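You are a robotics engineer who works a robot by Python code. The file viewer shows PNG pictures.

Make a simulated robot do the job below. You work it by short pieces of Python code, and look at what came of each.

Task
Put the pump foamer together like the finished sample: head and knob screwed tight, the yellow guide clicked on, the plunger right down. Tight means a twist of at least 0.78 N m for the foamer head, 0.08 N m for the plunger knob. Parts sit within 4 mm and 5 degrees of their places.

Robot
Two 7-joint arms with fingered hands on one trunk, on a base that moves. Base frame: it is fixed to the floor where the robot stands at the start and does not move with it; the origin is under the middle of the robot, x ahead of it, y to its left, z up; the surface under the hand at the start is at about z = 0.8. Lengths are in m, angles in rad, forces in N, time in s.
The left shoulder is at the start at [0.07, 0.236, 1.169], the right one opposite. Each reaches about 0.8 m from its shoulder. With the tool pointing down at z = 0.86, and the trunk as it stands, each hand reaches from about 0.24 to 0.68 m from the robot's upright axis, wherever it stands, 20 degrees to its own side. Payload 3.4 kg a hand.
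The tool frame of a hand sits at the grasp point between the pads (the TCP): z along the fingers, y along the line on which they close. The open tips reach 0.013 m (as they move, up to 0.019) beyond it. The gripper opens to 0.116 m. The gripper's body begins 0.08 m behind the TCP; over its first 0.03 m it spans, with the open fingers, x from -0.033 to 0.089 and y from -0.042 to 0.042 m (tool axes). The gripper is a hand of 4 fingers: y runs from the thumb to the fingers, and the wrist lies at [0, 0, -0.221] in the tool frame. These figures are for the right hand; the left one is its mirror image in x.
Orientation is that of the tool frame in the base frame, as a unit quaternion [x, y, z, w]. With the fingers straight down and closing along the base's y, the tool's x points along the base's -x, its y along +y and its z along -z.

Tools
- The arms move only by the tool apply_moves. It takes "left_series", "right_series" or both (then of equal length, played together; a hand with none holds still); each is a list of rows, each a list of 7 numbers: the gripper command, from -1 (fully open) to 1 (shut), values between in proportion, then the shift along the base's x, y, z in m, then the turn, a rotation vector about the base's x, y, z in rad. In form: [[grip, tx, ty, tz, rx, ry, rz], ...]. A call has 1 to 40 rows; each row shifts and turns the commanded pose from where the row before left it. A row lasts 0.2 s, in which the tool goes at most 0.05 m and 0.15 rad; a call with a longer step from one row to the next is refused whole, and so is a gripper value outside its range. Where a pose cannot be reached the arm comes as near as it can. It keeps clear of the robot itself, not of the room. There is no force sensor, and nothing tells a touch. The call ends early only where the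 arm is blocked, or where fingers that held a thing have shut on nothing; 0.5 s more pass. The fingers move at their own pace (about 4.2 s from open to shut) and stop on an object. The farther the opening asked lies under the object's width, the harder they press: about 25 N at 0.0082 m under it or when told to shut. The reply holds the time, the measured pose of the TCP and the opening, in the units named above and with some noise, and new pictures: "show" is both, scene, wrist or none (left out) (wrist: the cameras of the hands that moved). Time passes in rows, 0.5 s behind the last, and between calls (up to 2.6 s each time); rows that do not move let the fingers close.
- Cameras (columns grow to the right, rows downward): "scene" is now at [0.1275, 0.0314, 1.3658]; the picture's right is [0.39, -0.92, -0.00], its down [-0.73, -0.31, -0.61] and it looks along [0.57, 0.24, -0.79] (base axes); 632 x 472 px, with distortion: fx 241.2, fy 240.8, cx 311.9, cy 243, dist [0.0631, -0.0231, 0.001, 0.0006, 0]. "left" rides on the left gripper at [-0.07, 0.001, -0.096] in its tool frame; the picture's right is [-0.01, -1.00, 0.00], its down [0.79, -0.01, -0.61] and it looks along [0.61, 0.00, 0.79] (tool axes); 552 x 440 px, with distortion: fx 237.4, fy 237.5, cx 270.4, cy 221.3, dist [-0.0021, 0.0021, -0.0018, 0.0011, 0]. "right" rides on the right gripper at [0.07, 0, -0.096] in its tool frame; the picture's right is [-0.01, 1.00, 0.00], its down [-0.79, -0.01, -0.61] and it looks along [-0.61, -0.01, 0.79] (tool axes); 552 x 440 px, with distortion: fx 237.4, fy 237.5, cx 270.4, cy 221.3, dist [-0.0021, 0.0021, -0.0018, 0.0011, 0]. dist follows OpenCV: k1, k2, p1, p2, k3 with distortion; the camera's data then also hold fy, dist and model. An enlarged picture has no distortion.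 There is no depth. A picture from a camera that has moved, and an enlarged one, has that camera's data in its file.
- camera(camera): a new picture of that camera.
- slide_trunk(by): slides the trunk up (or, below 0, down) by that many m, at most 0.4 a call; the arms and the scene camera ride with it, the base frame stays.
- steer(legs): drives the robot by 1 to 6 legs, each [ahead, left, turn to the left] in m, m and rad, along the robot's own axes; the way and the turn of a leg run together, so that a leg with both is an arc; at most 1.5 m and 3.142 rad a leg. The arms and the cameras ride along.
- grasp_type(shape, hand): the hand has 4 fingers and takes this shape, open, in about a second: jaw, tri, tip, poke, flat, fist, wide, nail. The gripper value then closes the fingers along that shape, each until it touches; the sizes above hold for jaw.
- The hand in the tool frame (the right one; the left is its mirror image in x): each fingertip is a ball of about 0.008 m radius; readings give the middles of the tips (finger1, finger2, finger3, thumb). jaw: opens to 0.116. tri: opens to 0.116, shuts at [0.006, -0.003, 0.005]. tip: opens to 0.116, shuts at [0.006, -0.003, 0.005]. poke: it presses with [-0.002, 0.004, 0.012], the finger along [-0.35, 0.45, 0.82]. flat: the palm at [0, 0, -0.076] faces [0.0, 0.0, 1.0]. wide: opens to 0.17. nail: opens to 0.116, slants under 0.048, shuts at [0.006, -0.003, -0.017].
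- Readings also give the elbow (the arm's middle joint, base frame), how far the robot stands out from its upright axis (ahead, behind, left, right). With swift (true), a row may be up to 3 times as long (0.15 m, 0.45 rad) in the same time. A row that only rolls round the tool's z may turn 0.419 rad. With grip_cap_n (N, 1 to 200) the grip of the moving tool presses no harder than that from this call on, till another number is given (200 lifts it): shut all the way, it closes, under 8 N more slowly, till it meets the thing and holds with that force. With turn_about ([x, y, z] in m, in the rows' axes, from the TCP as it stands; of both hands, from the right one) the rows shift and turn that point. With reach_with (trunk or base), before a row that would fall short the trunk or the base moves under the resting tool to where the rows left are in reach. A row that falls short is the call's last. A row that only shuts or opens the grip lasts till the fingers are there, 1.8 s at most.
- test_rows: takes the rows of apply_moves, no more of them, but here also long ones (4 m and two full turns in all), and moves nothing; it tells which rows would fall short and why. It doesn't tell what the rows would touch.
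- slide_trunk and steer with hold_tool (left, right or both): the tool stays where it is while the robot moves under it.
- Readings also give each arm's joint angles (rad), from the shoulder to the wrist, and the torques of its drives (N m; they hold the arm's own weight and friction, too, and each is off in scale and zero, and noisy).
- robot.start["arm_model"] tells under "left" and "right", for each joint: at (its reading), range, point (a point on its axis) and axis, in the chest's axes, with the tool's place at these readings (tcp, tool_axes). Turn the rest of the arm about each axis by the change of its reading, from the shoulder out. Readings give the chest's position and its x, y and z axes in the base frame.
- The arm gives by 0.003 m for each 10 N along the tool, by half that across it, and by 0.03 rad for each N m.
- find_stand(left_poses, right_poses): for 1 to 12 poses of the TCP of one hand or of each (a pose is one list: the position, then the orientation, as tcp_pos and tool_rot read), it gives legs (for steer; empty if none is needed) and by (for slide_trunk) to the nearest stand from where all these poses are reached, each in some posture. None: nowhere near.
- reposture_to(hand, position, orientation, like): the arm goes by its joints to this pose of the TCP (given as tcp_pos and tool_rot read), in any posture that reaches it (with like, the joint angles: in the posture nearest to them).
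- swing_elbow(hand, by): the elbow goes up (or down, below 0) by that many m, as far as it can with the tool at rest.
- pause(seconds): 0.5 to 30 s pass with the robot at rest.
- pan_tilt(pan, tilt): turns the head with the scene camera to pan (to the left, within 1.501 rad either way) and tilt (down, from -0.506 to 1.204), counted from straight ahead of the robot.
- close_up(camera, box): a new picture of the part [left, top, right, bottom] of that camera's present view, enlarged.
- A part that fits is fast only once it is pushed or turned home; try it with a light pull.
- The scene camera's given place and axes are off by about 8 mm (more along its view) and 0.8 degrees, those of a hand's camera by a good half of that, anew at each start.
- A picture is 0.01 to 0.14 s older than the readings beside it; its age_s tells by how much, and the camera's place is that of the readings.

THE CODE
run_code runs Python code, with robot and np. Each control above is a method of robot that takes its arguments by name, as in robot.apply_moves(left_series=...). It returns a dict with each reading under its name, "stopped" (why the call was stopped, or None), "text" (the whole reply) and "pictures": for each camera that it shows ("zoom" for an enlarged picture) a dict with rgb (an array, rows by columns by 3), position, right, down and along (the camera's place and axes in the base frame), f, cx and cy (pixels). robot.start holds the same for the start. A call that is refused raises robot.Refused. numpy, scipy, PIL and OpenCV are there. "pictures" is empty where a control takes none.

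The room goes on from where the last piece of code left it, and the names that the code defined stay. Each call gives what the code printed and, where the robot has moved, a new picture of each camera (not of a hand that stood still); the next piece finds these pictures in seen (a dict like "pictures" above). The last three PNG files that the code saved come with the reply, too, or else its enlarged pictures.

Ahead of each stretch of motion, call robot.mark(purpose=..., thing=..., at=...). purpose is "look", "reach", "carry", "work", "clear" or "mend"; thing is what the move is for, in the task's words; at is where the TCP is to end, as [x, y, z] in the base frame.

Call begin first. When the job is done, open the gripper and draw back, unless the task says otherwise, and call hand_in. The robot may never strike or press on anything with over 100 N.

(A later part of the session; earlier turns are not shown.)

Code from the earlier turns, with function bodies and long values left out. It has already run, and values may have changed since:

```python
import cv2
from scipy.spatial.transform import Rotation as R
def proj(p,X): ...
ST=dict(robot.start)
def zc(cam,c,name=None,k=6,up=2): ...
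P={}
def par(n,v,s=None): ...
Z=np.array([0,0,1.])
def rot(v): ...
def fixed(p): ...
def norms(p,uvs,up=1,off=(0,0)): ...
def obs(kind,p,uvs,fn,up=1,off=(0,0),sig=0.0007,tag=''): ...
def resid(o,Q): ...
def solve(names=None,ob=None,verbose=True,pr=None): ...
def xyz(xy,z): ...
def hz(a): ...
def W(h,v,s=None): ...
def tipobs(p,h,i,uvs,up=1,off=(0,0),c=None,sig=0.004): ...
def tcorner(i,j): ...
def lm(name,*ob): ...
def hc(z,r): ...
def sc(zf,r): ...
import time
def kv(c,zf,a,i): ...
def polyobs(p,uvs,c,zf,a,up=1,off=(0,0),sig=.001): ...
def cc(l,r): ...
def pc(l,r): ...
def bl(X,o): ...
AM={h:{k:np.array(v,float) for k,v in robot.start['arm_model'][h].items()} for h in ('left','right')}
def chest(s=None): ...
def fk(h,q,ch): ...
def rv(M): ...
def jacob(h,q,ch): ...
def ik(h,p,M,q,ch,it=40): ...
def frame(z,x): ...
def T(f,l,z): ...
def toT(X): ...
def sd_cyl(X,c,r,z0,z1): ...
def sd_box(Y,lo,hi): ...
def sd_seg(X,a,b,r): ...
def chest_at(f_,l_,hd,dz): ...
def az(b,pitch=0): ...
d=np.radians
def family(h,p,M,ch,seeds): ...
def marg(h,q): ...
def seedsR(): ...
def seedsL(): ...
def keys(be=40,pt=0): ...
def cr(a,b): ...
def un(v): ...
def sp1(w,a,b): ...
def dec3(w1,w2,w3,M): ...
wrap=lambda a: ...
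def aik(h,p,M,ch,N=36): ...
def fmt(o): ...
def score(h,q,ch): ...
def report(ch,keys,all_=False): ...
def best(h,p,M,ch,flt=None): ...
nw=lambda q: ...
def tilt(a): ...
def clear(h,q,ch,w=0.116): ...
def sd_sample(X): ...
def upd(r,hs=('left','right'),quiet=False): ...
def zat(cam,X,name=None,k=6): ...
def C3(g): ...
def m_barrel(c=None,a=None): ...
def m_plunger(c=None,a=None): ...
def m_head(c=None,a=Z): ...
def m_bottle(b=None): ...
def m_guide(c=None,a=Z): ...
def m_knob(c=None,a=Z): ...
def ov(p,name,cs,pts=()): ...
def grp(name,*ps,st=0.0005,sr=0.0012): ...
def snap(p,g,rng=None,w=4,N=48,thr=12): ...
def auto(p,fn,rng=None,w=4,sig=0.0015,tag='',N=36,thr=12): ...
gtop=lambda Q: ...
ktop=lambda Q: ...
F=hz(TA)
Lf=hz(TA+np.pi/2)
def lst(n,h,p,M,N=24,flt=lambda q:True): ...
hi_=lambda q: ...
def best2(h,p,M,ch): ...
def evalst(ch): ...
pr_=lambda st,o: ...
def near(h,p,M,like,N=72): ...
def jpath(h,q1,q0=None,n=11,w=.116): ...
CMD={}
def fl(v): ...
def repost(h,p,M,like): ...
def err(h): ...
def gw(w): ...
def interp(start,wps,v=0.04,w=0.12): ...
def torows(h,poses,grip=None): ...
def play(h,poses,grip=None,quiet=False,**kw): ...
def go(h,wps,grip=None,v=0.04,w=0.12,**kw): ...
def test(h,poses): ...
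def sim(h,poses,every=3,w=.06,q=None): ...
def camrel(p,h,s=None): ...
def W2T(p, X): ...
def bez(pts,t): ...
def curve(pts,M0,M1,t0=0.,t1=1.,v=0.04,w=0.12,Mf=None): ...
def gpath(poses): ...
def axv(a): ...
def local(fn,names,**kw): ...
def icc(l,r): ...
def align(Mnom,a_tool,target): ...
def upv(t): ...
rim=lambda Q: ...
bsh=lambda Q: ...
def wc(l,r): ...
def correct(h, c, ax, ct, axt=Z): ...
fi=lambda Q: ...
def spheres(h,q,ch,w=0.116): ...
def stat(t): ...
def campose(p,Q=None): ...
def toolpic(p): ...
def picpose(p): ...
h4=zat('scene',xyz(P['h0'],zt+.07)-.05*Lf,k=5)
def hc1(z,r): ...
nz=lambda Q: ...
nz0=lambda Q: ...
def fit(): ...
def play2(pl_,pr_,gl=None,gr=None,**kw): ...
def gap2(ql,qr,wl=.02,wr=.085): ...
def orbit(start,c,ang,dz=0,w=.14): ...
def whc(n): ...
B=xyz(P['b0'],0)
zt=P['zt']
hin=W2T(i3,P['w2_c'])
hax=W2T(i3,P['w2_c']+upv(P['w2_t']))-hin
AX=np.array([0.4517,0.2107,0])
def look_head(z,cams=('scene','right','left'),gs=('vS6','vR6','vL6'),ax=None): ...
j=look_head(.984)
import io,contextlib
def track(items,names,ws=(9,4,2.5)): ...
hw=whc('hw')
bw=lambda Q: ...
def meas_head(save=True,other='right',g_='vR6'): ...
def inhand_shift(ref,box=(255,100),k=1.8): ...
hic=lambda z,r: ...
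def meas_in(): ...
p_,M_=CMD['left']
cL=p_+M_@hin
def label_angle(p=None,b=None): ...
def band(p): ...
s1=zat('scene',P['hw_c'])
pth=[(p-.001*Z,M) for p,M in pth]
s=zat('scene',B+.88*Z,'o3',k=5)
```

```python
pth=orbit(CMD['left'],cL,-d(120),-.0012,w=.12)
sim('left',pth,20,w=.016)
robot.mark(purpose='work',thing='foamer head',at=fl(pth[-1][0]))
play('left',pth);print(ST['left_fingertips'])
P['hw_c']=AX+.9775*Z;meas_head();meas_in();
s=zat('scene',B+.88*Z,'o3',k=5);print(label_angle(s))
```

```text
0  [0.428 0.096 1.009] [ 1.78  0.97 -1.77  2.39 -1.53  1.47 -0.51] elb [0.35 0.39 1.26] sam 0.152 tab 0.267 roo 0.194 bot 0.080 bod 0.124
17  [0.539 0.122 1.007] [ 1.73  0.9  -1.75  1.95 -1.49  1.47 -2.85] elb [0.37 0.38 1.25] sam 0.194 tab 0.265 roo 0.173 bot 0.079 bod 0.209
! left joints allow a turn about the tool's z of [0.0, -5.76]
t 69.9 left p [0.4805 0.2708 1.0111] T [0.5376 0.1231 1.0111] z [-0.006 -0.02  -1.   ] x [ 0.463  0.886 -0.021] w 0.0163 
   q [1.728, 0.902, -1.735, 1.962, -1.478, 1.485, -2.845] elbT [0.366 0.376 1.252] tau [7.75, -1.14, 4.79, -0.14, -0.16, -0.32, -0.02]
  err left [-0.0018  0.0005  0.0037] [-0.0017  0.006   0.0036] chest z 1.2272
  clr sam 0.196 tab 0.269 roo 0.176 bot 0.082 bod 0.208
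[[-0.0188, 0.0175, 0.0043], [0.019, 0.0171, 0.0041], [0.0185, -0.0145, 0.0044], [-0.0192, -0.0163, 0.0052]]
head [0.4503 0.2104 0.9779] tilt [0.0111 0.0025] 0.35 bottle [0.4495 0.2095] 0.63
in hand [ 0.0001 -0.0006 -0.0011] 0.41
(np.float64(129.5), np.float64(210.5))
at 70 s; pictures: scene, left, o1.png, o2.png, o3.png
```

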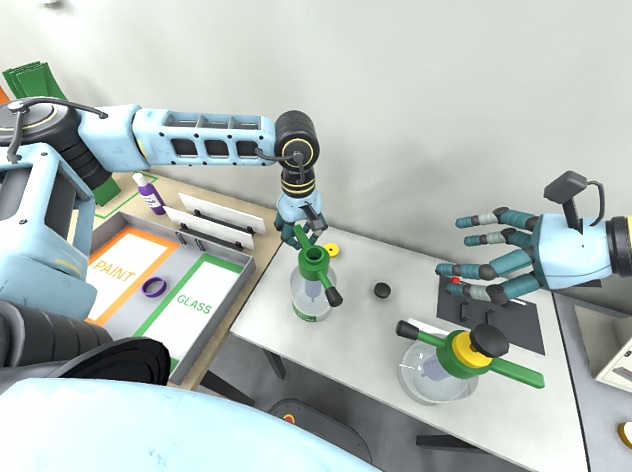

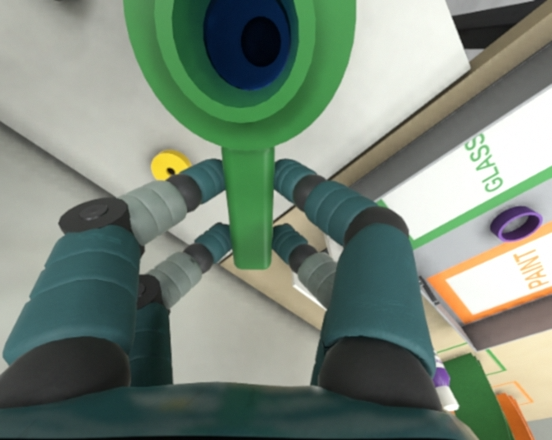

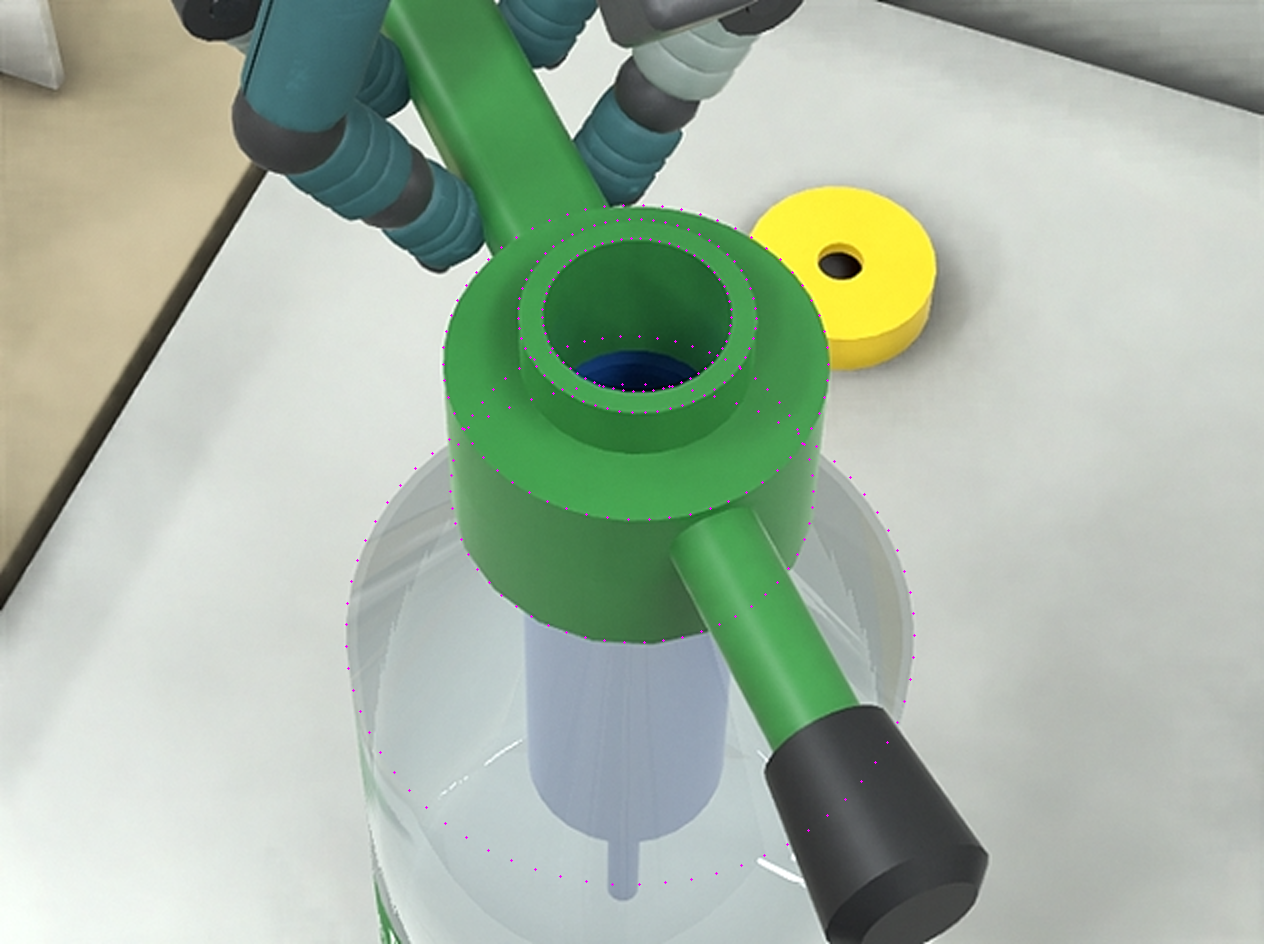

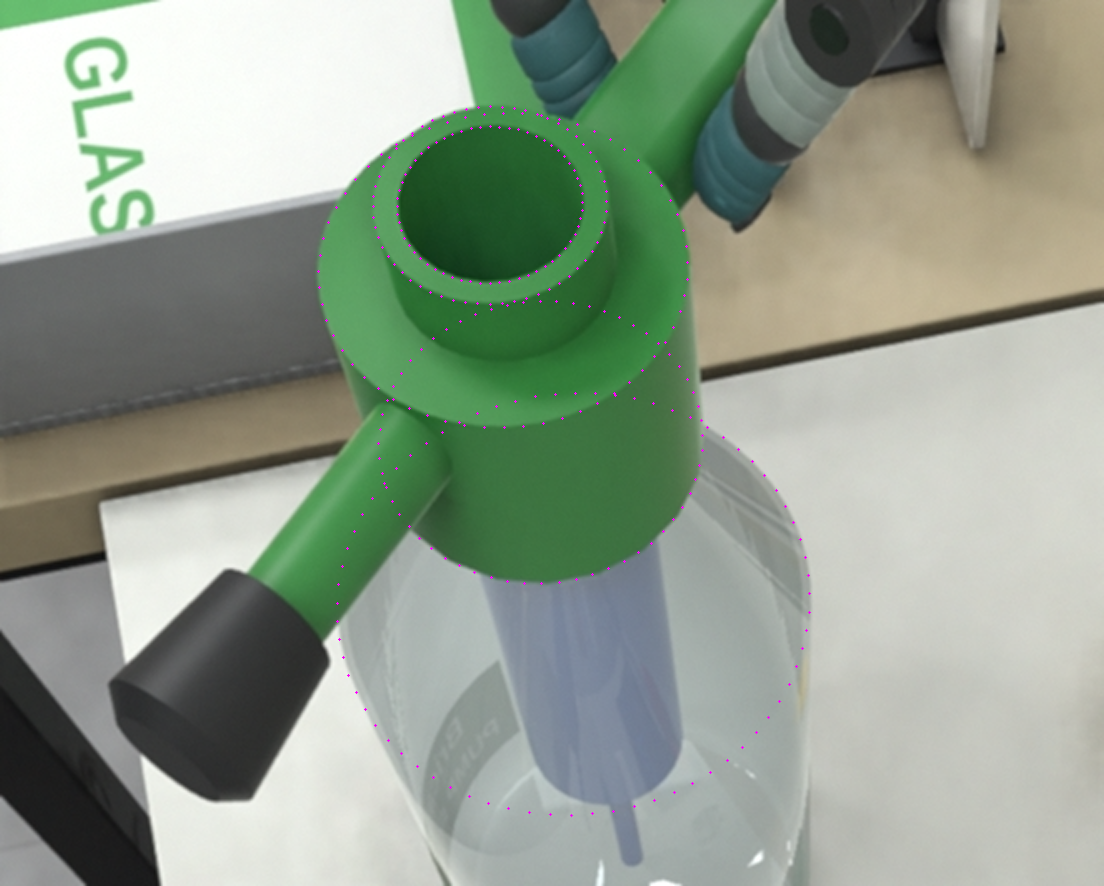

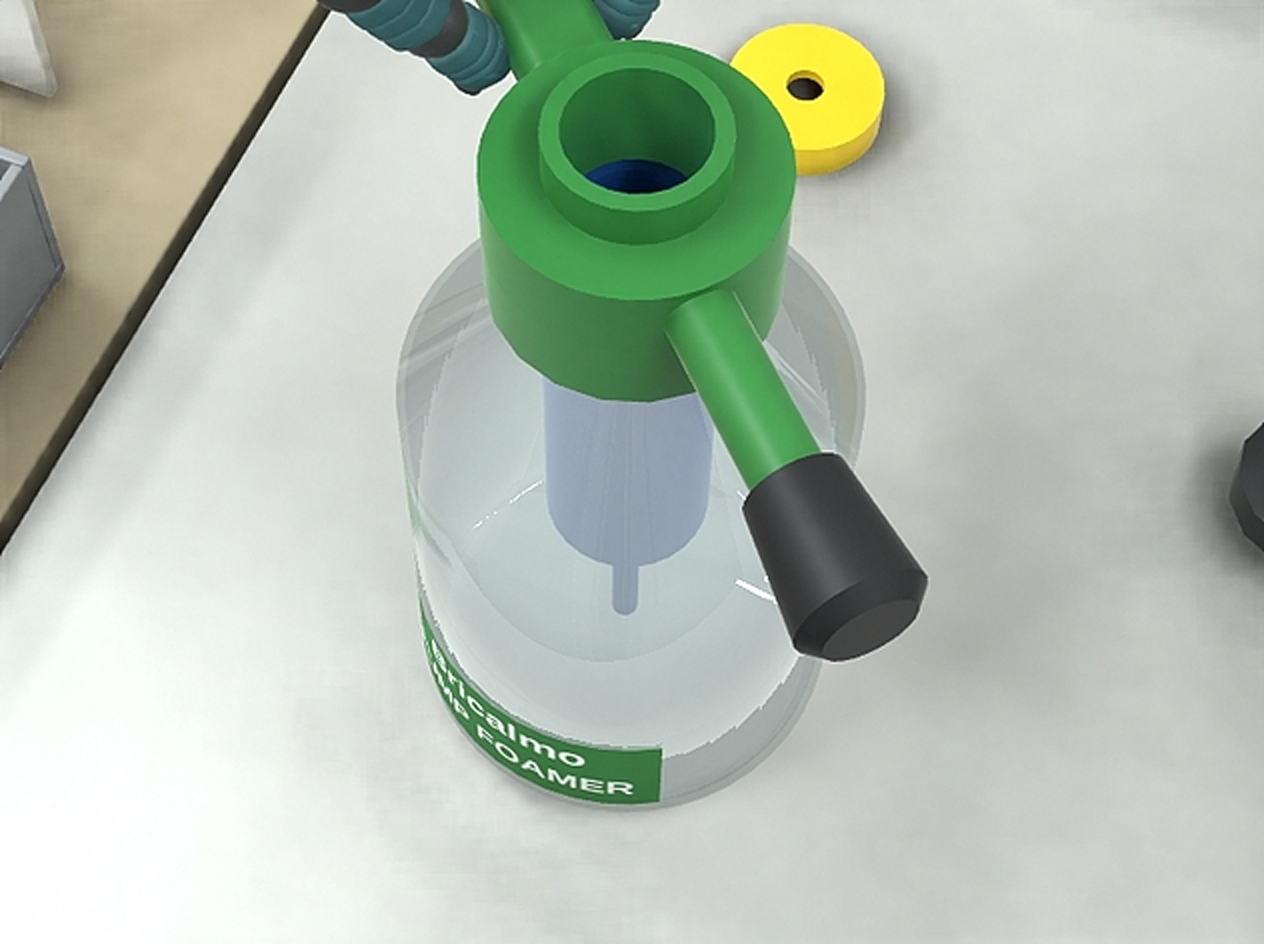

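```python
k3=zat('scene',W('right',[0,0,-.1]),k=2.6)
gr=[np.array([W('right',[x,0,z]) for z in np.arange(-.2,0,.004)]) for x in (-.07,-.05,.09,.11)]
ov(k3,'o1',gr)
Bw=xyz(P['bw'],0)
for be in (-25,-35):
    Mo=frame(az(d(be),d(5)),-Z)
    lst('hold%d'%be,'left',Bw+.872*Z,Mo,flt=lambda q:q[5]<0 and q[0]<2)
    lst(' pre','left',Bw+.872*Z-.08*Mo[:,2],Mo,flt=lambda q:q[5]<0 and q[0]<2)
```

```text
hold-25 [-0.75  0.   -0.05  2.02  2.02 -0.42 -0.55] elb [0.01 0.19 1.01] sam 0.170 tab 0.014 roo 0.059 bot 0.003 bod 0.026
hold-25 [-0.72  0.23 -0.18  2.02  2.58 -0.25 -0.98] elb [0.02 0.25 1.01] sam 0.170 tab 0.014 roo 0.050 bot 0.003 bod 0.078
hold-25 [-0.66  0.46 -0.32  2.02 -2.69 -0.24 -1.87] elb [0.04 0.3  1.01] sam 0.170 tab 0.014 roo 0.039 bot 0.003 bod 0.112
hold-25 [-0.55  0.67 -0.51  2.02 -2.06 -0.39 -2.36] elb [0.08 0.34 1.02] sam 0.170 tab 0.013 roo 0.032 bot 0.003 bod 0.120
hold-25 [-0.36  0.86 -0.76  2.02 -1.77 -0.59 -2.51] elb [0.13 0.38 1.04] sam 0.170 tab 0.013 roo 0.030 bot 0.003 bod 0.124
hold-25 [-0.05  0.99 -1.13  2.02 -1.59 -0.8  -2.55] elb [0.18 0.4  1.06] sam 0.170 tab 0.013 roo 0.032 bot 0.003 bod 0.126
hold-25 [ 0.38  1.04 -1.63  2.02 -1.44 -1.01 -2.53] elb [0.24 0.4  1.07] sam 0.170 tab 0.013 roo 0.036 bot 0.003 bod 0.126
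hold-25 [ 0.8   0.97 -2.1   2.02 -1.31 -1.22 -2.49] elb [0.29 0.39 1.09] sam 0.170 tab 0.013 roo 0.041 bot 0.003 bod 0.124
hold-25 [ 1.08  0.82 -2.44  2.02 -1.17 -1.42 -2.42] elb [0.34 0.37 1.11] sam 0.170 tab 0.013 roo 0.045 bot 0.003 bod 0.121
 pre [-1.01 -0.02  0.06  2.12  2.19 -0.59 -0.71] elb [-0.04  0.18  1.06] sam 0.193 tab 0.022 roo 0.029 bot 0.083 bod 0.021
 pre [-1.01  0.22 -0.05  2.12  2.62 -0.45 -1.04] elb [-0.04  0.25  1.06] sam 0.193 tab 0.022 roo 0.029 bot 0.083 bod 0.075
 pre [-0.92  0.68 -0.31  2.12 -2.46 -0.49 -2.03] elb [0.02 0.35 1.07] sam 0.193 tab 0.022 roo 0.027 bot 0.083 bod 0.111
 pre [-0.78  0.9  -0.52  2.12 -2.09 -0.65 -2.29] elb [0.07 0.39 1.08] sam 0.193 tab 0.022 roo 0.024 bot 0.083 bod 0.111
 pre [-0.5   1.09 -0.86  2.12 -1.86 -0.85 -2.42] elb [0.12 0.42 1.09] sam 0.193 tab 0.022 roo 0.023 bot 0.083 bod 0.111
 pre [ 0.02  1.19 -1.45  2.12 -1.68 -1.07 -2.47] elb [0.18 0.43 1.1 ] sam 0.193 tab 0.022 roo 0.023 bot 0.083 bod 0.111
 pre [ 0.61  1.14 -2.1   2.12 -1.53 -1.29 -2.48] elb [0.25 0.42 1.11] sam 0.193 tab 0.022 roo 0.025 bot 0.083 bod 0.111
 pre [ 0.97  0.97 -2.53  2.12 -1.39 -1.5  -2.45] elb [0.3  0.4  1.11] sam 0.193 tab 0.022 roo 0.027 bot 0.083 bod 0.111
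hold-35 [-0.64 -0.29  0.22  1.99  1.57 -0.92 -0.27] elb [0.04 0.12 1.  ] sam 0.177 tab 0.014 roo 0.027 bot 0.003 bod -0.006
hold-35 [-0.68 -0.06  0.09  1.99  1.75 -0.71 -0.29] elb [0.02 0.17 1.  ] sam 0.177 tab 0.014 roo 0.027 bot 0.003 bod 0.022
hold-35 [-0.68  0.17 -0.04  1.99  1.99 -0.51 -0.4 ] elb [0.03 0.23 1.  ] sam 0.177 tab 0.014 roo 0.027 bot 0.003 bod 0.069
hold-35 [-0.66  0.39 -0.17  1.99  2.43 -0.34 -0.7 ] elb [0.04 0.29 1.01] sam 0.177 tab 0.014 roo 0.023 bot 0.003 bod 0.119
hold-35 [-0.46  0.82 -0.54  1.99 -2.33 -0.37 -1.97] elb [0.11 0.38 1.04] sam 0.178 tab 0.013 roo 0.016 bot 0.003 bod 0.141
hold-35 [-0.22  1.   -0.86  1.99 -1.94 -0.55 -2.23] elb [0.16 0.4  1.06] sam 0.178 tab 0.013 roo 0.016 bot 0.003 bod 0.144
hold-35 [ 0.19  1.1  -1.35  1.99 -1.71 -0.75 -2.31] elb [0.21 0.42 1.08] sam 0.178 tab 0.013 roo 0.017 bot 0.003 bod 0.146
hold-35 [ 0.7   1.09 -1.93  1.99 -1.55 -0.96 -2.33] elb [0.27 0.41 1.11] sam 0.178 tab 0.013 roo 0.020 bot 0.003 bod 0.146
hold-35 [ 1.07  0.96 -2.37  1.99 -1.4  -1.17 -2.31] elb [0.32 0.39 1.13] sam 0.178 tab 0.013 roo 0.024 bot 0.003 bod 0.144
 pre [-0.87 -0.14  0.28  2.08  1.86 -0.93 -0.38] elb [-0.02  0.16  1.03] sam 0.206 tab 0.021 roo -0.007 bot 0.083 bod -0.007
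 pre [-0.92  0.09  0.16  2.08  2.09 -0.74 -0.49] elb [-0.02  0.22  1.04] sam 0.206 tab 0.021 roo -0.007 bot 0.083 bod 0.047
 pre [-0.94  0.32  0.05  2.08  2.41 -0.57 -0.71] elb [-0.02  0.28  1.05] sam 0.206 tab 0.021 roo -0.007 bot 0.083 bod 0.102
 pre [-0.9   0.79 -0.21  2.08 -2.8  -0.48 -1.58] elb [0.04 0.38 1.08] sam 0.206 tab 0.020 roo -0.007 bot 0.083 bod 0.132
 pre [-0.78  1.02 -0.42  2.08 -2.35 -0.59 -1.94] elb [0.09 0.41 1.1 ] sam 0.206 tab 0.020 roo -0.007 bot 0.083 bod 0.132
 pre [-0.47  1.21 -0.81  2.08 -2.04 -0.77 -2.14] elb [0.14 0.43 1.12] sam 0.206 tab 0.020 roo -0.007 bot 0.083 bod 0.132
 pre [ 0.25  1.3  -1.62  2.08 -1.83 -0.97 -2.23] elb [0.2  0.44 1.13] sam 0.206 tab 0.020 roo -0.007 bot 0.083 bod 0.132
 pre [ 0.93  1.2  -2.38  2.08 -1.66 -1.18 -2.28] elb [0.26 0.43 1.14] sam 0.206 tab 0.020 roo -0.007 bot 0.083 bod 0.132
at 70 s; pictures: o1.png
```

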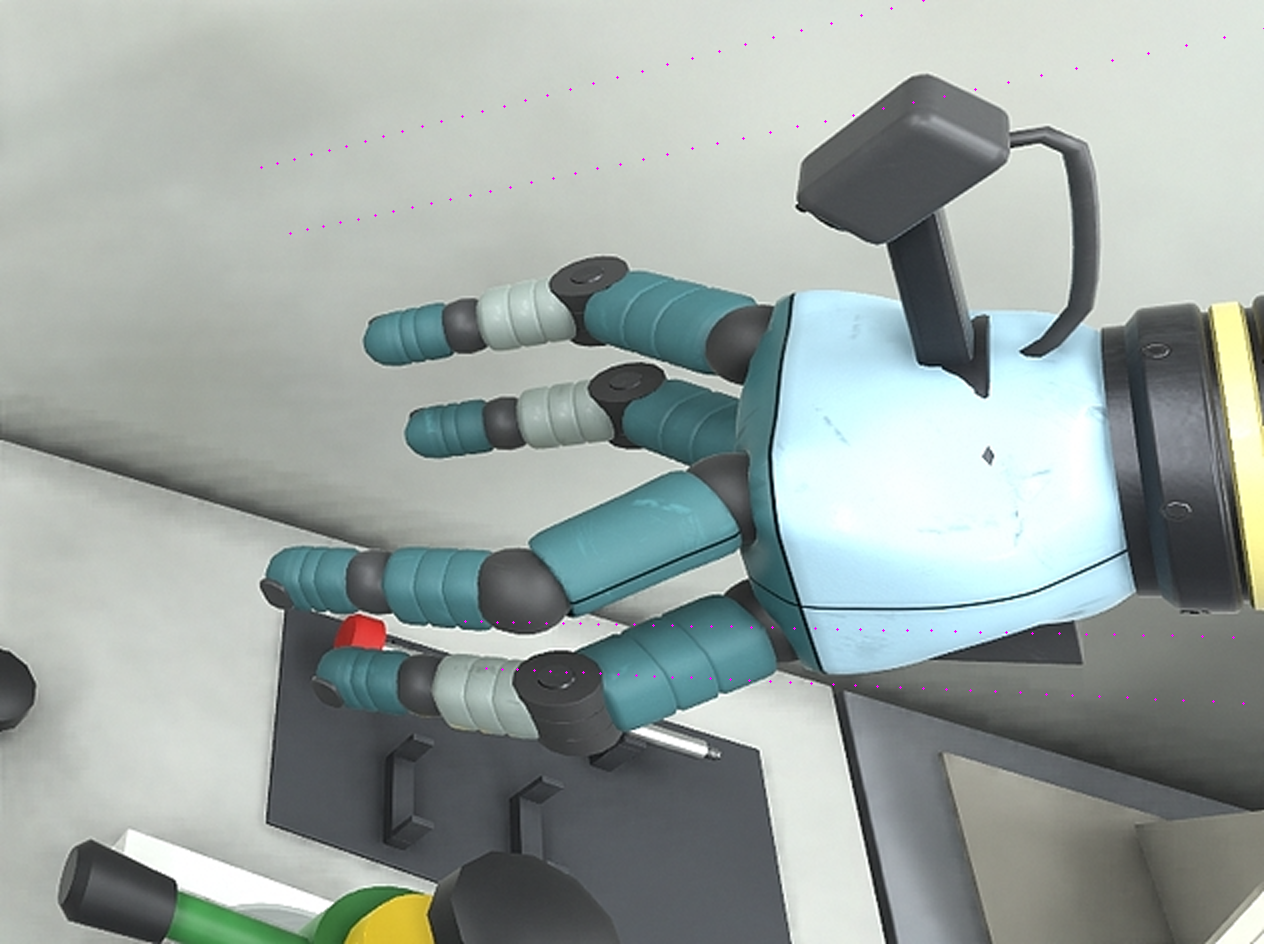

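```python
Mo=frame(az(d(-22),d(5)),-Z);po=Bw+.87*Z
p_,M_=CMD['left']
p2=T(.42,.235,1.065);M2=frame(az(d(-100),d(78)),-az(d(-100)))
pth=[(p_+.003*Z,M_),(p_+.0035*Z,M_),(p_+.0035*Z,M_)]+curve([p_+.0035*Z,p_+.07*Z,p_+.07*Z+.07*Lf,p2],M_,M2,.25,1,v=.03)
q=sim('left',pth,4,w=.05)
q1=near('left',po-.095*Mo[:,2]+.02*Z,Mo,np.array([.6,1.14,-2.1,2.15,-1.55,-1.3,-2.5]));print(q1);jpath('left',q1,q,w=.17)
def headclear(h,q,w,ang,c=None,top=1.035):
    X,r=spheres(h,q,chest(),w);c=Bw if c is None else c
    return (np.minimum.reduce([sd_cyl(X,c,.056,.8,.935),sd_cyl(X,c,.045,.8,.95),sd_cyl(X,c,.034,.8,1.02),sd_cyl(X,c,.02,.8,1.03),sd_cyl(X,c,.004,.8,top),sd_seg(X,c+1.006*Z+.096*az(ang),c+1.006*Z-.096*az(ang),.013)])-r).min()
print([round(headclear('left',q+t*(q1-q),.17,d(46)),3) for t in np.linspace(0,1,11)])
print([round(headclear('left',q+t*(q1-q),.1,d(46)),3) for t in np.linspace(0,1,11)])
```

```text
0  [0.539 0.122 1.01 ] [ 1.73  0.9  -1.74  1.95 -1.48  1.48 -2.85] elb [0.37 0.38 1.25] sam 0.196 tab 0.268 roo 0.168 bot 0.082 bod 0.209
4  [0.537 0.135 1.051] [ 1.8   0.94 -1.69  1.96 -1.41  1.57 -2.88] elb [0.36 0.39 1.27] sam 0.228 tab 0.309 roo 0.192 bot 0.123 bod 0.210
8  [0.484 0.203 1.071] [ 1.85  1.33 -1.66  2.14 -1.28  1.6  -2.63] elb [0.27 0.44 1.25] sam 0.290 tab 0.328 roo 0.191 bot 0.169 bod 0.205
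11  [0.42  0.235 1.065] [ 1.86  1.65 -1.65  2.35 -1.26  1.62 -2.56] elb [0.19 0.46 1.23] sam 0.313 tab 0.321 roo 0.181 bot 0.195 bod 0.165
[ 0.6291  1.1502 -2.1694  2.213  -1.5136 -1.3727 -2.5569]
0.0 tcp [0.42  0.235 1.065] z [-0.04 -0.2  -0.98] elb [0.19 0.46 1.23] sam 0.313 tab 0.321 roo 0.176 bot 0.195 bod 0.143
0.1 tcp [0.446 0.188 1.032] z [ 0.02 -0.37 -0.93] elb [0.2  0.46 1.23] sam 0.278 tab 0.282 roo 0.147 bot 0.143 bod 0.129
0.2 tcp [0.465 0.146 1.002] z [ 0.09 -0.52 -0.85] elb [0.21 0.46 1.22] sam 0.233 tab 0.238 roo 0.141 bot 0.095 bod 0.140
0.3 tcp [0.479 0.109 0.978] z [ 0.17 -0.64 -0.75] elb [0.23 0.45 1.22] sam 0.189 tab 0.198 roo 0.145 bot 0.053 bod 0.161
0.4 tcp [0.486 0.08  0.957] z [ 0.27 -0.73 -0.63] elb [0.24 0.45 1.21] sam 0.154 tab 0.161 roo 0.125 bot 0.020 bod 0.174
0.5 tcp [0.488 0.06  0.939] z [ 0.37 -0.77 -0.51] elb [0.25 0.45 1.19] sam 0.131 tab 0.128 roo 0.116 bot 0.004 bod 0.162
0.6 tcp [0.485 0.05  0.925] z [ 0.49 -0.78 -0.39] elb [0.25 0.44 1.18] sam 0.118 tab 0.100 roo 0.107 bot -0.005 bod 0.138
0.7 tcp [0.475 0.051 0.914] z [ 0.61 -0.74 -0.29] elb [0.25 0.44 1.16] sam 0.113 tab 0.077 roo 0.078 bot -0.004 bod 0.120
0.8 tcp [0.459 0.061 0.906] z [ 0.73 -0.65 -0.2 ] elb [0.25 0.43 1.15] sam 0.116 tab 0.059 roo 0.059 bot 0.021 bod 0.110
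0.9 tcp [0.435 0.081 0.9  ] z [ 0.84 -0.53 -0.13] elb [0.25 0.43 1.13] sam 0.127 tab 0.046 roo 0.049 bot 0.056 bod 0.107
1.0 tcp [0.403 0.109 0.898] z [ 0.92 -0.37 -0.09] elb [0.24 0.42 1.11] sam 0.147 tab 0.046 roo 0.043 bot 0.098 bod 0.085
[np.float64(0.073), np.float64(0.022), np.float64(-0.01), np.float64(-0.0), np.float64(-0.014), np.float64(-0.008), np.float64(-0.007), np.float64(-0.011), np.float64(-0.005), np.float64(0.016), np.float64(0.063)]
[np.float64(0.097), np.float64(0.041), np.float64(-0.005), np.float64(-0.002), np.float64(-0.019), np.float64(-0.01), np.float64(-0.018), np.float64(-0.03), np.float64(-0.033), np.float64(-0.01), np.float64(0.04)]
at 70 s; pictures: none, as the robot has not moved
```

```python
def ik_pos4(h,q,p,it=30):
    q=q.copy()
    for _ in range(it):
        a,A,pts,ax=fk(h,q,chest());e=p-a
        if np.linalg.norm(e)<1e-4: break
        J=np.cross(ax,a-pts).T[:,:4];q[:4]+=J.T@np.linalg.solve(J@J.T+1e-5*np.eye(3),e)
    return q
def resample(ps,Ms,v=.035,w=.13):
    c=np.r_[0,np.cumsum([max(np.linalg.norm(ps[i+1]-ps[i])/v,np.linalg.norm(rv(Ms[i+1]@Ms[i].T))/w) for i in range(len(ps)-1)])]
    n=int(np.ceil(c[-1]))+1;st=np.r_[.5,np.ones(n-2),.5];out=[]
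    for x in np.cumsum(st)/st.sum()*c[-1]:
        i=min(np.searchsorted(c,x)-1,len(ps)-2);t=min((x-c[i])/(c[i+1]-c[i]),1)
        out.append((ps[i]+t*(ps[i+1]-ps[i]),rot(t*rv(Ms[i+1]@Ms[i].T))@Ms[i]))
    return out
def jrows(h,q0,q1,pts,M0,M1,t0=.1,t1=.95,iters=4,**kw):
    ts=np.linspace(0,1,61);s=np.clip((ts-t0)/(t1-t0),0,1);ps=[bez(pts,t) for t in ts]
    Q=[q0+x*(q1-q0) for x in s]
    for it in range(iters):
        Q=[ik_pos4(h,q,p) for q,p in zip(Q,ps)];Ms=[fk(h,q,chest())[1] for q in Q]
        Ms=[R.from_matrix(M).as_matrix() for M in Ms];e0=rv(M0@Ms[0].T);e1=rv(M1@Ms[-1].T)
        Ms=[rot((1-x)*e0+x*e1)@M for x,M in zip(s,Ms)]
        q=q0.copy();Q2=[]
        for p,M in zip(ps,Ms): q,e=ik(h,p,M,q,chest());Q2.append(q)
        qe=near(h,ps[-1],M1,np.r_[Q2[-1][:4],q1[4:]])
        if it<iters-1: Q=[np.r_[(a[:4]+b[:4])/2,q0[4:]+x*(qe[4:]-q0[4:])] for a,b,x in zip(Q,Q2,s)]
    return resample(ps,Ms,**kw)
ppre=po-.085*Mo[:,2]+.012*Z;q0=np.array(ST['left_joint angles']);ps_=p_+.0035*Z
pth=jrows('left',q0,q1,[ps_,ps_+.1*Z+.02*Lf,T(.47,.3,1.06),T(.40,.2,.97),ppre],M_,Mo,.15,.97)
def chk(h,pth,w,ang,top=1.035,every=2):
    q=np.array(ST[h+'_joint angles'])
    for k,(p,M) in enumerate(pth):
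        q,e=ik(h,p,M,q,chest())
        if k%every==0 or k==len(pth)-1 or e>1e-3: print(k,'E' if e>1e-3 else '',np.round(toT(p),3),np.round(q,2),fmt(clear(h,q,chest(),w)),'foamer %.3f'%headclear(h,q,w,ang,top=top))
    return q
chk('left',pth,.08,d(46));test('left',pth)
```

```text
0  [0.538 0.127 1.027] [ 1.76  0.95 -1.72  2.   -1.48  1.48 -2.85] sam 0.208 tab 0.285 roo 0.171 bot 0.099 bod 0.207 foamer 0.027
2  [0.528 0.154 1.055] [ 1.79  1.2  -1.66  2.16 -1.48  1.39 -2.84] sam 0.247 tab 0.311 roo 0.177 bot 0.132 bod 0.200 foamer 0.037
4  [0.521 0.166 1.06 ] [ 1.76  1.43 -1.65  2.28 -1.47  1.2  -2.81] sam 0.265 tab 0.309 roo 0.171 bot 0.142 bod 0.191 foamer 0.047
6  [0.513 0.179 1.061] [ 1.73  1.66 -1.67  2.38 -1.46  1.   -2.78] sam 0.273 tab 0.300 roo 0.164 bot 0.150 bod 0.184 foamer 0.060
8  [0.503 0.191 1.059] [ 1.69  1.87 -1.73  2.47 -1.46  0.79 -2.75] sam 0.271 tab 0.285 roo 0.158 bot 0.155 bod 0.177 foamer 0.061
9 E [0.498 0.196 1.057] [ 1.71  1.95 -1.81  2.48 -1.45  0.7  -2.74] sam 0.272 tab 0.273 roo 0.154 bot 0.158 bod 0.179 foamer 0.062
10 E [0.494 0.199 1.055] [ 1.79  2.03 -1.94  2.48 -1.43  0.64 -2.76] sam 0.274 tab 0.261 roo 0.151 bot 0.159 bod 0.183 foamer 0.062
11 E [0.491 0.201 1.053] [ 1.94  2.13 -2.11  2.48 -1.44  0.63 -2.76] sam 0.274 tab 0.249 roo 0.149 bot 0.160 bod 0.186 foamer 0.062
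12 E [0.489 0.203 1.052] [ 2.14  2.29 -2.3   2.48 -1.49  0.69 -2.75] sam 0.274 tab 0.236 roo 0.149 bot 0.159 bod 0.189 foamer 0.061
13 E [0.487 0.204 1.051] [ 2.31  2.51 -2.42  2.48 -1.56  0.81 -2.75] sam 0.274 tab 0.224 roo 0.149 bot 0.158 bod 0.189 foamer 0.060
14 E [0.486 0.205 1.05 ] [ 2.24  2.54 -2.44  2.48 -1.5   0.69 -2.77] sam 0.273 tab 0.212 roo 0.146 bot 0.156 bod 0.182 foamer 0.060
15 E [0.484 0.207 1.048] [ 2.16  2.54 -2.47  2.48 -1.41  0.53 -2.8 ] sam 0.274 tab 0.200 roo 0.134 bot 0.154 bod 0.182 foamer 0.060
16 E [0.479 0.209 1.044] [ 2.09  2.54 -2.51  2.48 -1.32  0.41 -2.86] sam 0.272 tab 0.188 roo 0.122 bot 0.149 bod 0.177 foamer 0.058
17 E [0.47  0.212 1.036] [ 2.03  2.54 -2.54  2.48 -1.18  0.28 -2.97] sam 0.282 tab 0.179 roo 0.113 bot 0.153 bod 0.173 foamer 0.066
18 E [0.462 0.213 1.027] [ 1.93  2.54 -2.54  2.48 -1.07  0.2  -2.97] sam 0.293 tab 0.162 roo 0.096 bot 0.157 bod 0.173 foamer 0.079
19 E [0.451 0.212 1.014] [ 1.89  2.54 -2.54  2.48 -0.97  0.15 -2.97] sam 0.304 tab 0.158 roo 0.092 bot 0.161 bod 0.172 foamer 0.085
20 E [0.439 0.204 0.995] [ 1.83  2.54 -2.54  2.48 -0.88  0.11 -2.97] sam 0.309 tab 0.148 roo 0.082 bot 0.164 bod 0.171 foamer 0.087
21 E [0.425 0.187 0.969] [ 1.77  2.54 -2.54  2.48 -0.85  0.13 -2.97] sam 0.305 tab 0.138 roo 0.069 bot 0.165 bod 0.169 foamer 0.084
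22 E [0.416 0.165 0.944] [ 1.75  2.54 -2.54  2.48 -0.91  0.21 -2.97] sam 0.290 tab 0.134 roo 0.062 bot 0.162 bod 0.165 foamer 0.078
23 E [0.412 0.141 0.92 ] [ 1.77  2.54 -2.54  2.48 -0.98  0.3  -2.97] sam 0.273 tab 0.134 roo 0.065 bot 0.155 bod 0.158 foamer 0.072
24 E [0.411 0.118 0.901] [ 1.81  2.54 -2.54  2.48 -1.02  0.37 -2.97] sam 0.260 tab 0.139 roo 0.073 bot 0.150 bod 0.150 foamer 0.067
25 E [0.412 0.105 0.889] [ 1.61  2.54 -2.54  2.48 -1.06  0.18 -2.97] sam 0.302 tab 0.111 roo 0.029 bot 0.179 bod 0.164 foamer 0.095
left hand would fall short: row 12, 13, 15, 16, 17, 18, 19, 20, 21, 22, 24, 25, 26 (row 12: joint 4 at its end (1 is at the shoulder); short by 0.003 m and 0.07 rad; another posture of the arm reaches the last pose; with reach_with the robot looks for a place from which the rows are in reach)
left fingertips at the last pose, as now bent (base frame): [[0.372, 0.234, 0.907], [0.369, 0.234, 0.869], [0.366, 0.202, 0.869], [0.37, 0.201, 0.907]]
at 70 s; pictures: scene
```

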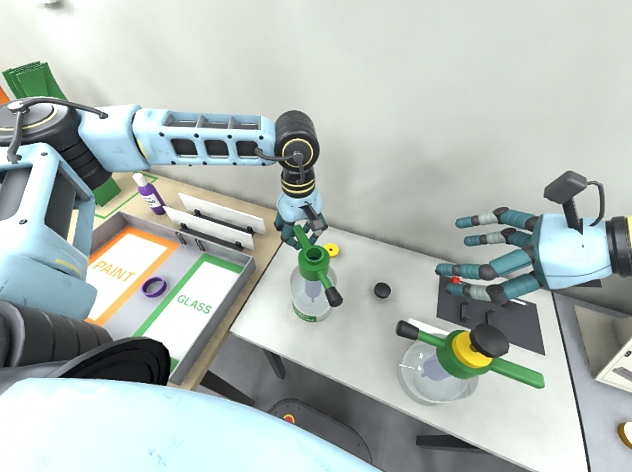

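```python
def evalpath(h,pth,w,ang,top=1.035,skip=2,q=None,end=None):
    q=np.array(ST[h+'_joint angles']) if q is None else q;m=1;lo,hi=AM[h]['range'].T
    for k,(p,M) in enumerate(pth):
        q2,e=ik(h,p,M,q,chest(),15)
        if e>1e-3 or abs(q2-q).max()>.4: return -1,q
        q=q2
        if k>=skip and (end is None or k<len(pth)-end):
            o=clear(h,q,chest(),w);m=min(m,o['sample'],o['room'],o['body'],o['table']+.01,headclear(h,q,w,ang,top=top),np.minimum(q-lo,hi-q)[:6].min()*.4)
    return m,q
rng=np.random.default_rng(0);t0=time.time();bestp=None
x0=np.array([.56,.17,1.08, .55,.22,.95, .43,.2,.92, .15,.97]);sg=np.array([.03,.03,.02,.06,.05,.05,.05,.04,.03,.08,.05])
def mk(x): return jrows('left',q0,q1,[ps_,T(*x[:3]),T(*x[3:6]),T(*x[6:9]),ppre],M_,Mo,max(x[9],.05),min(x[10],1),iters=3)
n=0
while time.time()-t0<45:
    x=x0+(sg*rng.standard_normal(11)*rng.choice([1,.4]) if n else 0);n+=1
    pth=mk(x);m,qe=evalpath('left',pth,.06,d(46));sc_=min(m,.045)-.0005*len(pth)
    if qe[5]<0 and (bestp is None or sc_>bestp[0]): bestp=(sc_,m,x,pth);x0=x
print(n,bestp[:3]);pth=bestp[3];chk('left',pth,.06,d(46));test('left',pth)
```

```text
133 (np.float64(0.001680713803221899), np.float64(0.0121807138032219), array([0.5191, 0.195 , 1.0957, 0.5988, 0.174 , 1.0052, 0.4121, 0.2585, 0.9415, 0.2584, 1.1426]))
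0  [0.537 0.133 1.023] [ 1.75  0.96 -1.72  2.   -1.48  1.48 -2.85] sam 0.210 tab 0.281 roo 0.169 bot 0.096 bod 0.208 foamer 0.011
2  [0.537 0.173 1.04 ] [ 1.77  1.19 -1.69  2.09 -1.48  1.42 -2.85] sam 0.256 tab 0.297 roo 0.160 bot 0.128 bod 0.215 foamer 0.014
4  [0.535 0.179 1.035] [ 1.72  1.38 -1.69  2.18 -1.48  1.2  -2.83] sam 0.271 tab 0.286 roo 0.149 bot 0.131 bod 0.215 foamer 0.018
6  [0.531 0.185 1.027] [ 1.66  1.56 -1.72  2.25 -1.46  0.97 -2.8 ] sam 0.279 tab 0.268 roo 0.138 bot 0.130 bod 0.212 foamer 0.020
8  [0.524 0.19  1.015] [ 1.6   1.72 -1.79  2.32 -1.45  0.71 -2.78] sam 0.274 tab 0.242 roo 0.126 bot 0.127 bod 0.206 foamer 0.023
10  [0.514 0.194 1.002] [ 1.54  1.84 -1.9   2.37 -1.43  0.45 -2.77] sam 0.269 tab 0.211 roo 0.115 bot 0.124 bod 0.198 foamer 0.028
12  [0.5   0.196 0.986] [ 1.49  1.92 -2.05  2.42 -1.4   0.18 -2.76] sam 0.264 tab 0.179 roo 0.108 bot 0.122 bod 0.187 foamer 0.040
14  [0.483 0.196 0.969] [ 1.64  2.02 -2.38  2.45 -1.36  0.   -2.81] sam 0.258 tab 0.148 roo 0.082 bot 0.114 bod 0.169 foamer 0.038
16  [0.456 0.188 0.945] [ 1.49  1.92 -2.54  2.46 -1.48 -0.41 -2.64] sam 0.249 tab 0.114 roo 0.052 bot 0.107 bod 0.137 foamer 0.027
18  [0.42  0.149 0.908] [ 1.1   1.39 -2.53  2.36 -1.42 -1.14 -2.57] sam 0.219 tab 0.067 roo 0.053 bot 0.100 bod 0.106 foamer 0.022
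20  [0.412 0.105 0.889] [ 0.9   1.   -2.45  2.17 -1.39 -1.52 -2.52] sam 0.187 tab 0.034 roo 0.040 bot 0.088 bod 0.096 foamer 0.022
every row is in reach
left fingertips at the last pose, as now bent (base frame): [[0.372, 0.234, 0.908], [0.369, 0.234, 0.87], [0.366, 0.203, 0.87], [0.37, 0.201, 0.907]]
at 70 s; pictures: scene
```

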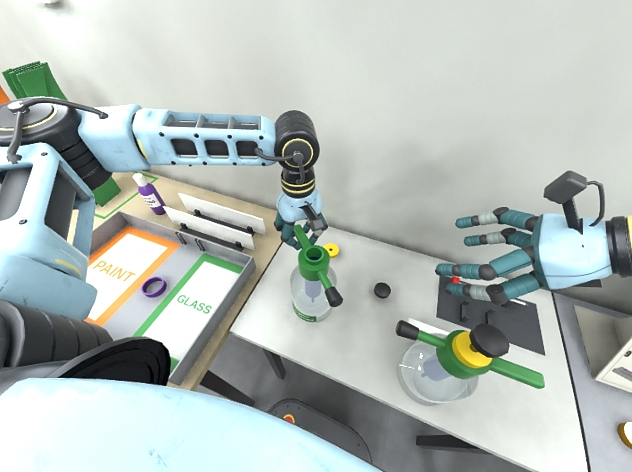

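```python
sv=list(ST['chest position']);ST['chest position']=fl(np.array(sv)+.08*Z)
try:
    ppre=po-.095*Mo[:,2]+.012*Z
    q1=near('left',ppre,Mo,np.array([.5,.9,-2.1,1.9,-1.55,-1.4,-2.5]));print(q1)
    ps_=p_+.0835*Z;t0=time.time();bestp=None;n=0
    x0=np.array([.55,.22,1.08, .55,.24,1.0, .40,.24,.94, .1,1.])
    while time.time()-t0<30:
        x=x0+(sg*rng.standard_normal(11)*rng.choice([1,.4]) if n else 0);n+=1
        pth=mk(x);m,qe=evalpath('left',pth,.085,d(46),skip=0,end=2);L_=sum(np.linalg.norm(a[0]-b[0]) for a,b in zip(pth[1:],pth[:-1]));sc_=min(m,.04)-.0003*len(pth)-.03*L_
        if qe[5]<0 and (bestp is None or sc_>bestp[0]): bestp=(sc_,m,x,pth);x0=x
    print(n,bestp[:3]);pth=bestp[3];chk('left',pth+interp(pth[-1],[(po,Mo)]),.085,d(46))
    lst('screwR','right',Bw+1.01*Z,frame(-Z,F),flt=lambda q:q[0]>1.3 and q[5]>0 and q[2]<0)
finally: ST['chest position']=sv
```

```text
[ 0.4491  0.937  -2.0468  1.8273 -1.5294 -1.4088 -2.3956]
118 (np.float64(0.01143000018956154), np.float64(0.027362748028280585), array([0.553 , 0.1306, 1.0657, 0.5266, 0.2273, 1.1801, 0.405 , 0.2049, 0.7884, 0.3313, 1.2118]))
0  [0.541 0.137 1.087] [ 1.72  0.93 -1.74  1.94 -1.48  1.48 -2.85] sam 0.243 tab 0.345 roo 0.182 bot 0.159 bod 0.214 foamer 0.065
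2  [0.523 0.168 1.071] [ 1.69  1.14 -1.75  2.05 -1.48  1.39 -2.84] sam 0.262 tab 0.329 roo 0.192 bot 0.153 bod 0.218 foamer 0.043
4  [0.516 0.174 1.061] [ 1.63  1.33 -1.75  2.14 -1.48  1.18 -2.81] sam 0.271 tab 0.315 roo 0.176 bot 0.150 bod 0.212 foamer 0.042
6  [0.506 0.179 1.047] [ 1.56  1.5  -1.79  2.21 -1.47  0.95 -2.78] sam 0.270 tab 0.293 roo 0.158 bot 0.144 bod 0.206 foamer 0.038
8  [0.495 0.184 1.028] [ 1.48  1.64 -1.86  2.26 -1.46  0.7  -2.74] sam 0.261 tab 0.259 roo 0.141 bot 0.136 bod 0.199 foamer 0.031
10  [0.481 0.186 1.003] [ 1.4   1.72 -1.97  2.29 -1.44  0.43 -2.71] sam 0.252 tab 0.220 roo 0.125 bot 0.127 bod 0.191 foamer 0.031
12  [0.463 0.186 0.968] [ 1.32  1.72 -2.13  2.28 -1.39  0.11 -2.71] sam 0.244 tab 0.174 roo 0.100 bot 0.121 bod 0.182 foamer 0.043
14  [0.439 0.176 0.92 ] [ 1.27  1.56 -2.41  2.2  -1.47 -0.36 -2.55] sam 0.238 tab 0.115 roo 0.051 bot 0.104 bod 0.175 foamer 0.033
16  [0.414 0.15  0.879] [ 1.01  1.17 -2.49  2.02 -1.42 -0.99 -2.47] sam 0.227 tab 0.055 roo 0.033 bot 0.102 bod 0.173 foamer 0.038
18  [0.405 0.125 0.878] [ 0.77  0.96 -2.39  1.89 -1.4  -1.36 -2.41] sam 0.203 tab 0.038 roo 0.029 bot 0.101 bod 0.166 foamer 0.037
20  [0.403 0.109 0.89 ] [ 0.66  0.85 -2.32  1.83 -1.4  -1.55 -2.38] sam 0.181 tab 0.039 roo 0.042 bot 0.098 bod 0.157 foamer 0.036
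22  [0.461 0.085 0.877] [ 0.71  0.75 -2.24  1.72 -1.3  -1.44 -2.34] sam 0.167 tab 0.018 roo 0.050 bot 0.035 bod 0.151 foamer -0.009
23  [0.491 0.073 0.87 ] [ 0.73  0.7  -2.2   1.65 -1.25 -1.39 -2.32] sam 0.166 tab 0.011 roo 0.056 bot 0.003 bod 0.149 foamer -0.014
screwR [ 1.95 -0.35 -2.22  1.32 -0.92  0.99 -0.25] elb [ 0.4  -0.18  1.38] sam 0.132 tab 0.268 roo 0.201 bot 0.075 bod 0.092
screwR [ 1.81 -0.26 -2.06  1.32 -1.18  1.12 -0.16] elb [ 0.42 -0.2   1.35] sam 0.132 tab 0.268 roo 0.200 bot 0.075 bod 0.116
screwR [ 1.65 -0.2  -1.89  1.32 -1.41  1.27 -0.11] elb [ 0.43 -0.21  1.32] sam 0.132 tab 0.268 roo 0.200 bot 0.075 bod 0.131
screwR [ 1.48 -0.16 -1.72  1.32 -1.62  1.42 -0.1 ] elb [ 0.43 -0.22  1.28] sam 0.132 tab 0.268 roo 0.200 bot 0.075 bod 0.132
screwR [ 1.31 -0.15 -1.55  1.32 -1.83  1.57 -0.13] elb [ 0.42 -0.22  1.24] sam 0.095 tab 0.268 roo 0.200 bot 0.075 bod 0.126
at 70 s; pictures: none, as the robot has not moved
```

```python
robot.mark(purpose='clear',thing='foamer head',at=fl(p_+.0835*Z))
play('left',[(p_+.003*Z,M_),(p_+.0035*Z,M_)],[1.0,gw(.04)],quiet=True)
print(ST['left_width'])
if ST['left_width']<.028: play('left',[CMD['left']],gw(.04),quiet=True);print(ST['left_width'])
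assert ST['left_width']>.028
def trunk(by):
    z0=ST['chest position'][2];r=upd(robot.slide_trunk(by=by))
    for h in CMD: CMD[h]=(CMD[h][0]+by*Z,CMD[h][1]);err(h)
trunk(.08)
robot.mark(purpose='reach',thing='bottle',at=fl(po))
q0=np.array(ST['left_joint angles']);ps_=CMD['left'][0];x=bestp[2].copy();x[8]+=.03
pth=mk(x);m,qe=evalpath('left',pth,.085,d(46),skip=0,end=2);print(m,qe);test('left',pth)
```

```text
! left joints allow a turn about the tool's z of [0.0, -5.76]
0.0414
t 72.8 left p [0.4813 0.27   1.0888] T [0.5382 0.1222 1.0888] z [-0.003 -0.018 -1.   ] x [ 0.465  0.885 -0.018] w 0.0406 
   q [1.737, 0.899, -1.756, 1.963, -1.48, 1.47, -2.845] elbT [0.367 0.38  1.336] tau [10.33, -0.06, 6.47, -0.2, 0.16, 0.07, 0.01]
t 72.8 right p [ 0.5231 -0.0017  1.2178] T [ 0.5011 -0.1502  1.2178] z [-0.059  0.739 -0.671] x [-0.054  0.669  0.741] w 0.0844 
   q [2.236, 1.225, -2.08, 2.239, -0.888, 0.799, -2.187] elbT [ 0.26  -0.537  1.369] tau [8.58, -2.82, 5.35, -1.16, 0.25, -0.47, -0.02]
  err left [-0.001  -0.0003 -0.0021] [0.0004 0.0025 0.0008] chest z 1.3106
  err right [ 0.0011  0.0001 -0.0022] [-0.0029 -0.0003  0.0018] chest z 1.3106
0.023428469592362514 [ 0.6543  0.8314 -2.3249  1.8124 -1.3987 -1.564  -2.3754]
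every row is in reach
left fingertips at the last pose, as now bent (base frame): [[0.365, 0.245, 0.908], [0.362, 0.246, 0.87], [0.355, 0.19, 0.87], [0.358, 0.19, 0.908]]
at 73 s; pictures: scene, right, left
```

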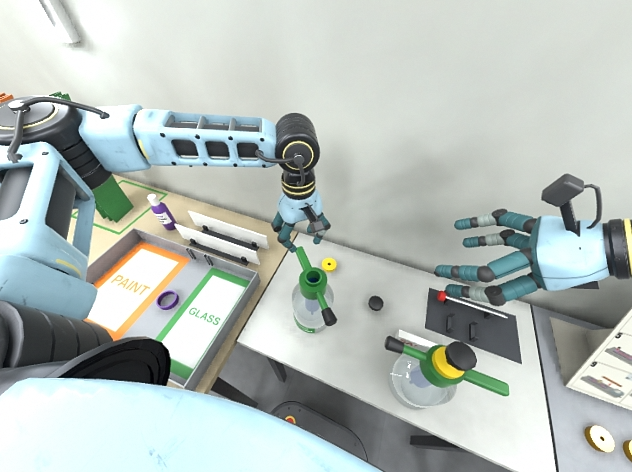

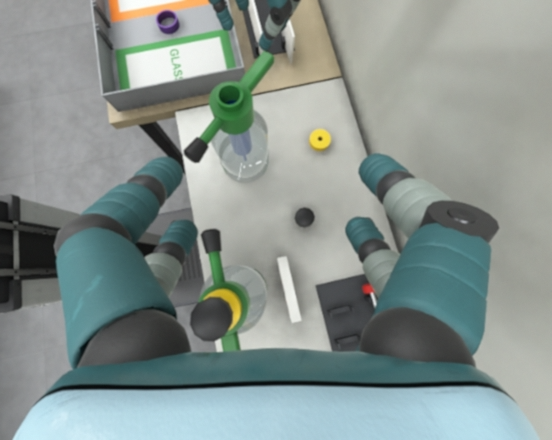

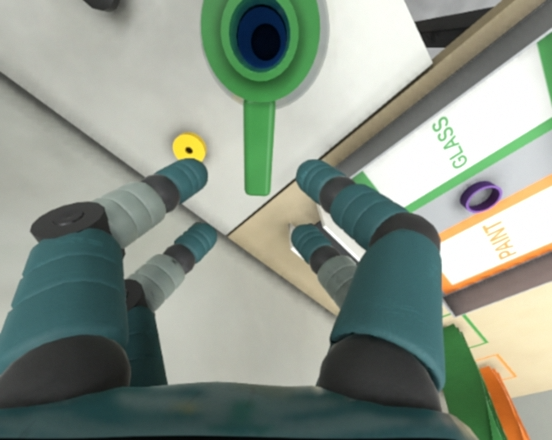

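```python
grp('vR7',st=.0012,sr=.003)
P['hw_c']=xyz(P['bw'],.978);meas_head(False,'left','vL6');meas_head(False,'right','vR6')
Bw=xyz((P['bw']+P['hw_c'][:2])/2,0)
Ms=frame(-Z,az(d(136)));psr=Bw+1.075*Z;p0,M0=CMD['right']
pr_path=curve([p0,T(.5,-.02,1.21),psr+.04*Z,psr],M0,Ms,0,.9,v=.02,w=.08)
pr_path=[CMD['right']]*(max(0,len(pth)+2-len(pr_path)))+pr_path;print(len(pth),len(pr_path))
ql=np.array(ST['left_joint angles']);qr=np.array(ST['right_joint angles']);gs=[]
for k,(p,M) in enumerate(pr_path):
    qr,e=ik('right',p,M,qr,chest());ql,_=ik('left',*pth[min(k,len(pth)-1)],ql,chest());gs.append((round(gap2(ql,qr,.06,.1),3),round(clear('right',qr,chest(),.1)['sample'],3),e<1e-3))
print(np.min(gs,0),qr)
assert min(a[0] for a in gs)>.04 and all(a[2] for a in gs)
play2(pth,pr_path,[gw(.04)]*8+[-1.],gw(.1))
```

```text
head [0.4495 0.2099 0.9731] tilt [ 0.0009 -0.0027] 0.5 bottle [0.4478 0.2086] 0.84
head [0.4476 0.2083 0.9769] tilt [-0.0027 -0.0001] 0.46 bottle [0.4467 0.2079] 0.49
21 23
[0.15  0.124 1.   ] [ 1.9865 -0.2372 -2.0207  1.378  -1.0234  1.16   -2.5592]
! left joints allow a turn about the tool's z of [0.524, -5.411]
! right joints allow a turn about the tool's z of [1.745, -0.524]
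t 78.7 left p [0.3549 0.2185 0.8894] T [0.4023 0.1087 0.8894] z [ 0.991 -0.101 -0.089] x [-0.089  0.01  -0.996] w 0.116 
   q [0.471, 0.923, -2.079, 1.82, -1.518, -1.424, -2.398] elbT [0.248 0.386 1.14 ] tau [1.94, 3.56, 1.06, 3.67, -0.56, -0.62, -0.05]
t 78.7 right p [0.4461 0.2066 1.0743] T [0.4864 0.0714 1.0743] z [ 0.003 -0.003 -1.   ] x [-0.887  0.462 -0.004] w 0.0996 
   q [1.983, -0.23, -2.011, 1.388, -1.04, 1.166, -2.545] elbT [ 0.411 -0.204  1.402] tau [11.66, 4.29, 4.61, -2.25, -0.08, 0.06, -0.09]
  err left [-0.0004 -0.0001 -0.0009] [ 0.0013  0.0019 -0.0061] chest z 1.3092
  clr sam 0.170 tab 0.039 roo 0.042 bot 0.099 bod 0.158
  err right [-0.001  -0.0015 -0.0007] [-0.0029 -0.0034 -0.0008] chest z 1.3092
  clr sam 0.134 tab 0.333 roo 0.238 bot 0.140 bod 0.103
at 79 s; pictures: scene, right, left, 220_zoom.png, 222_zoom.png, 224_zoom.png
```

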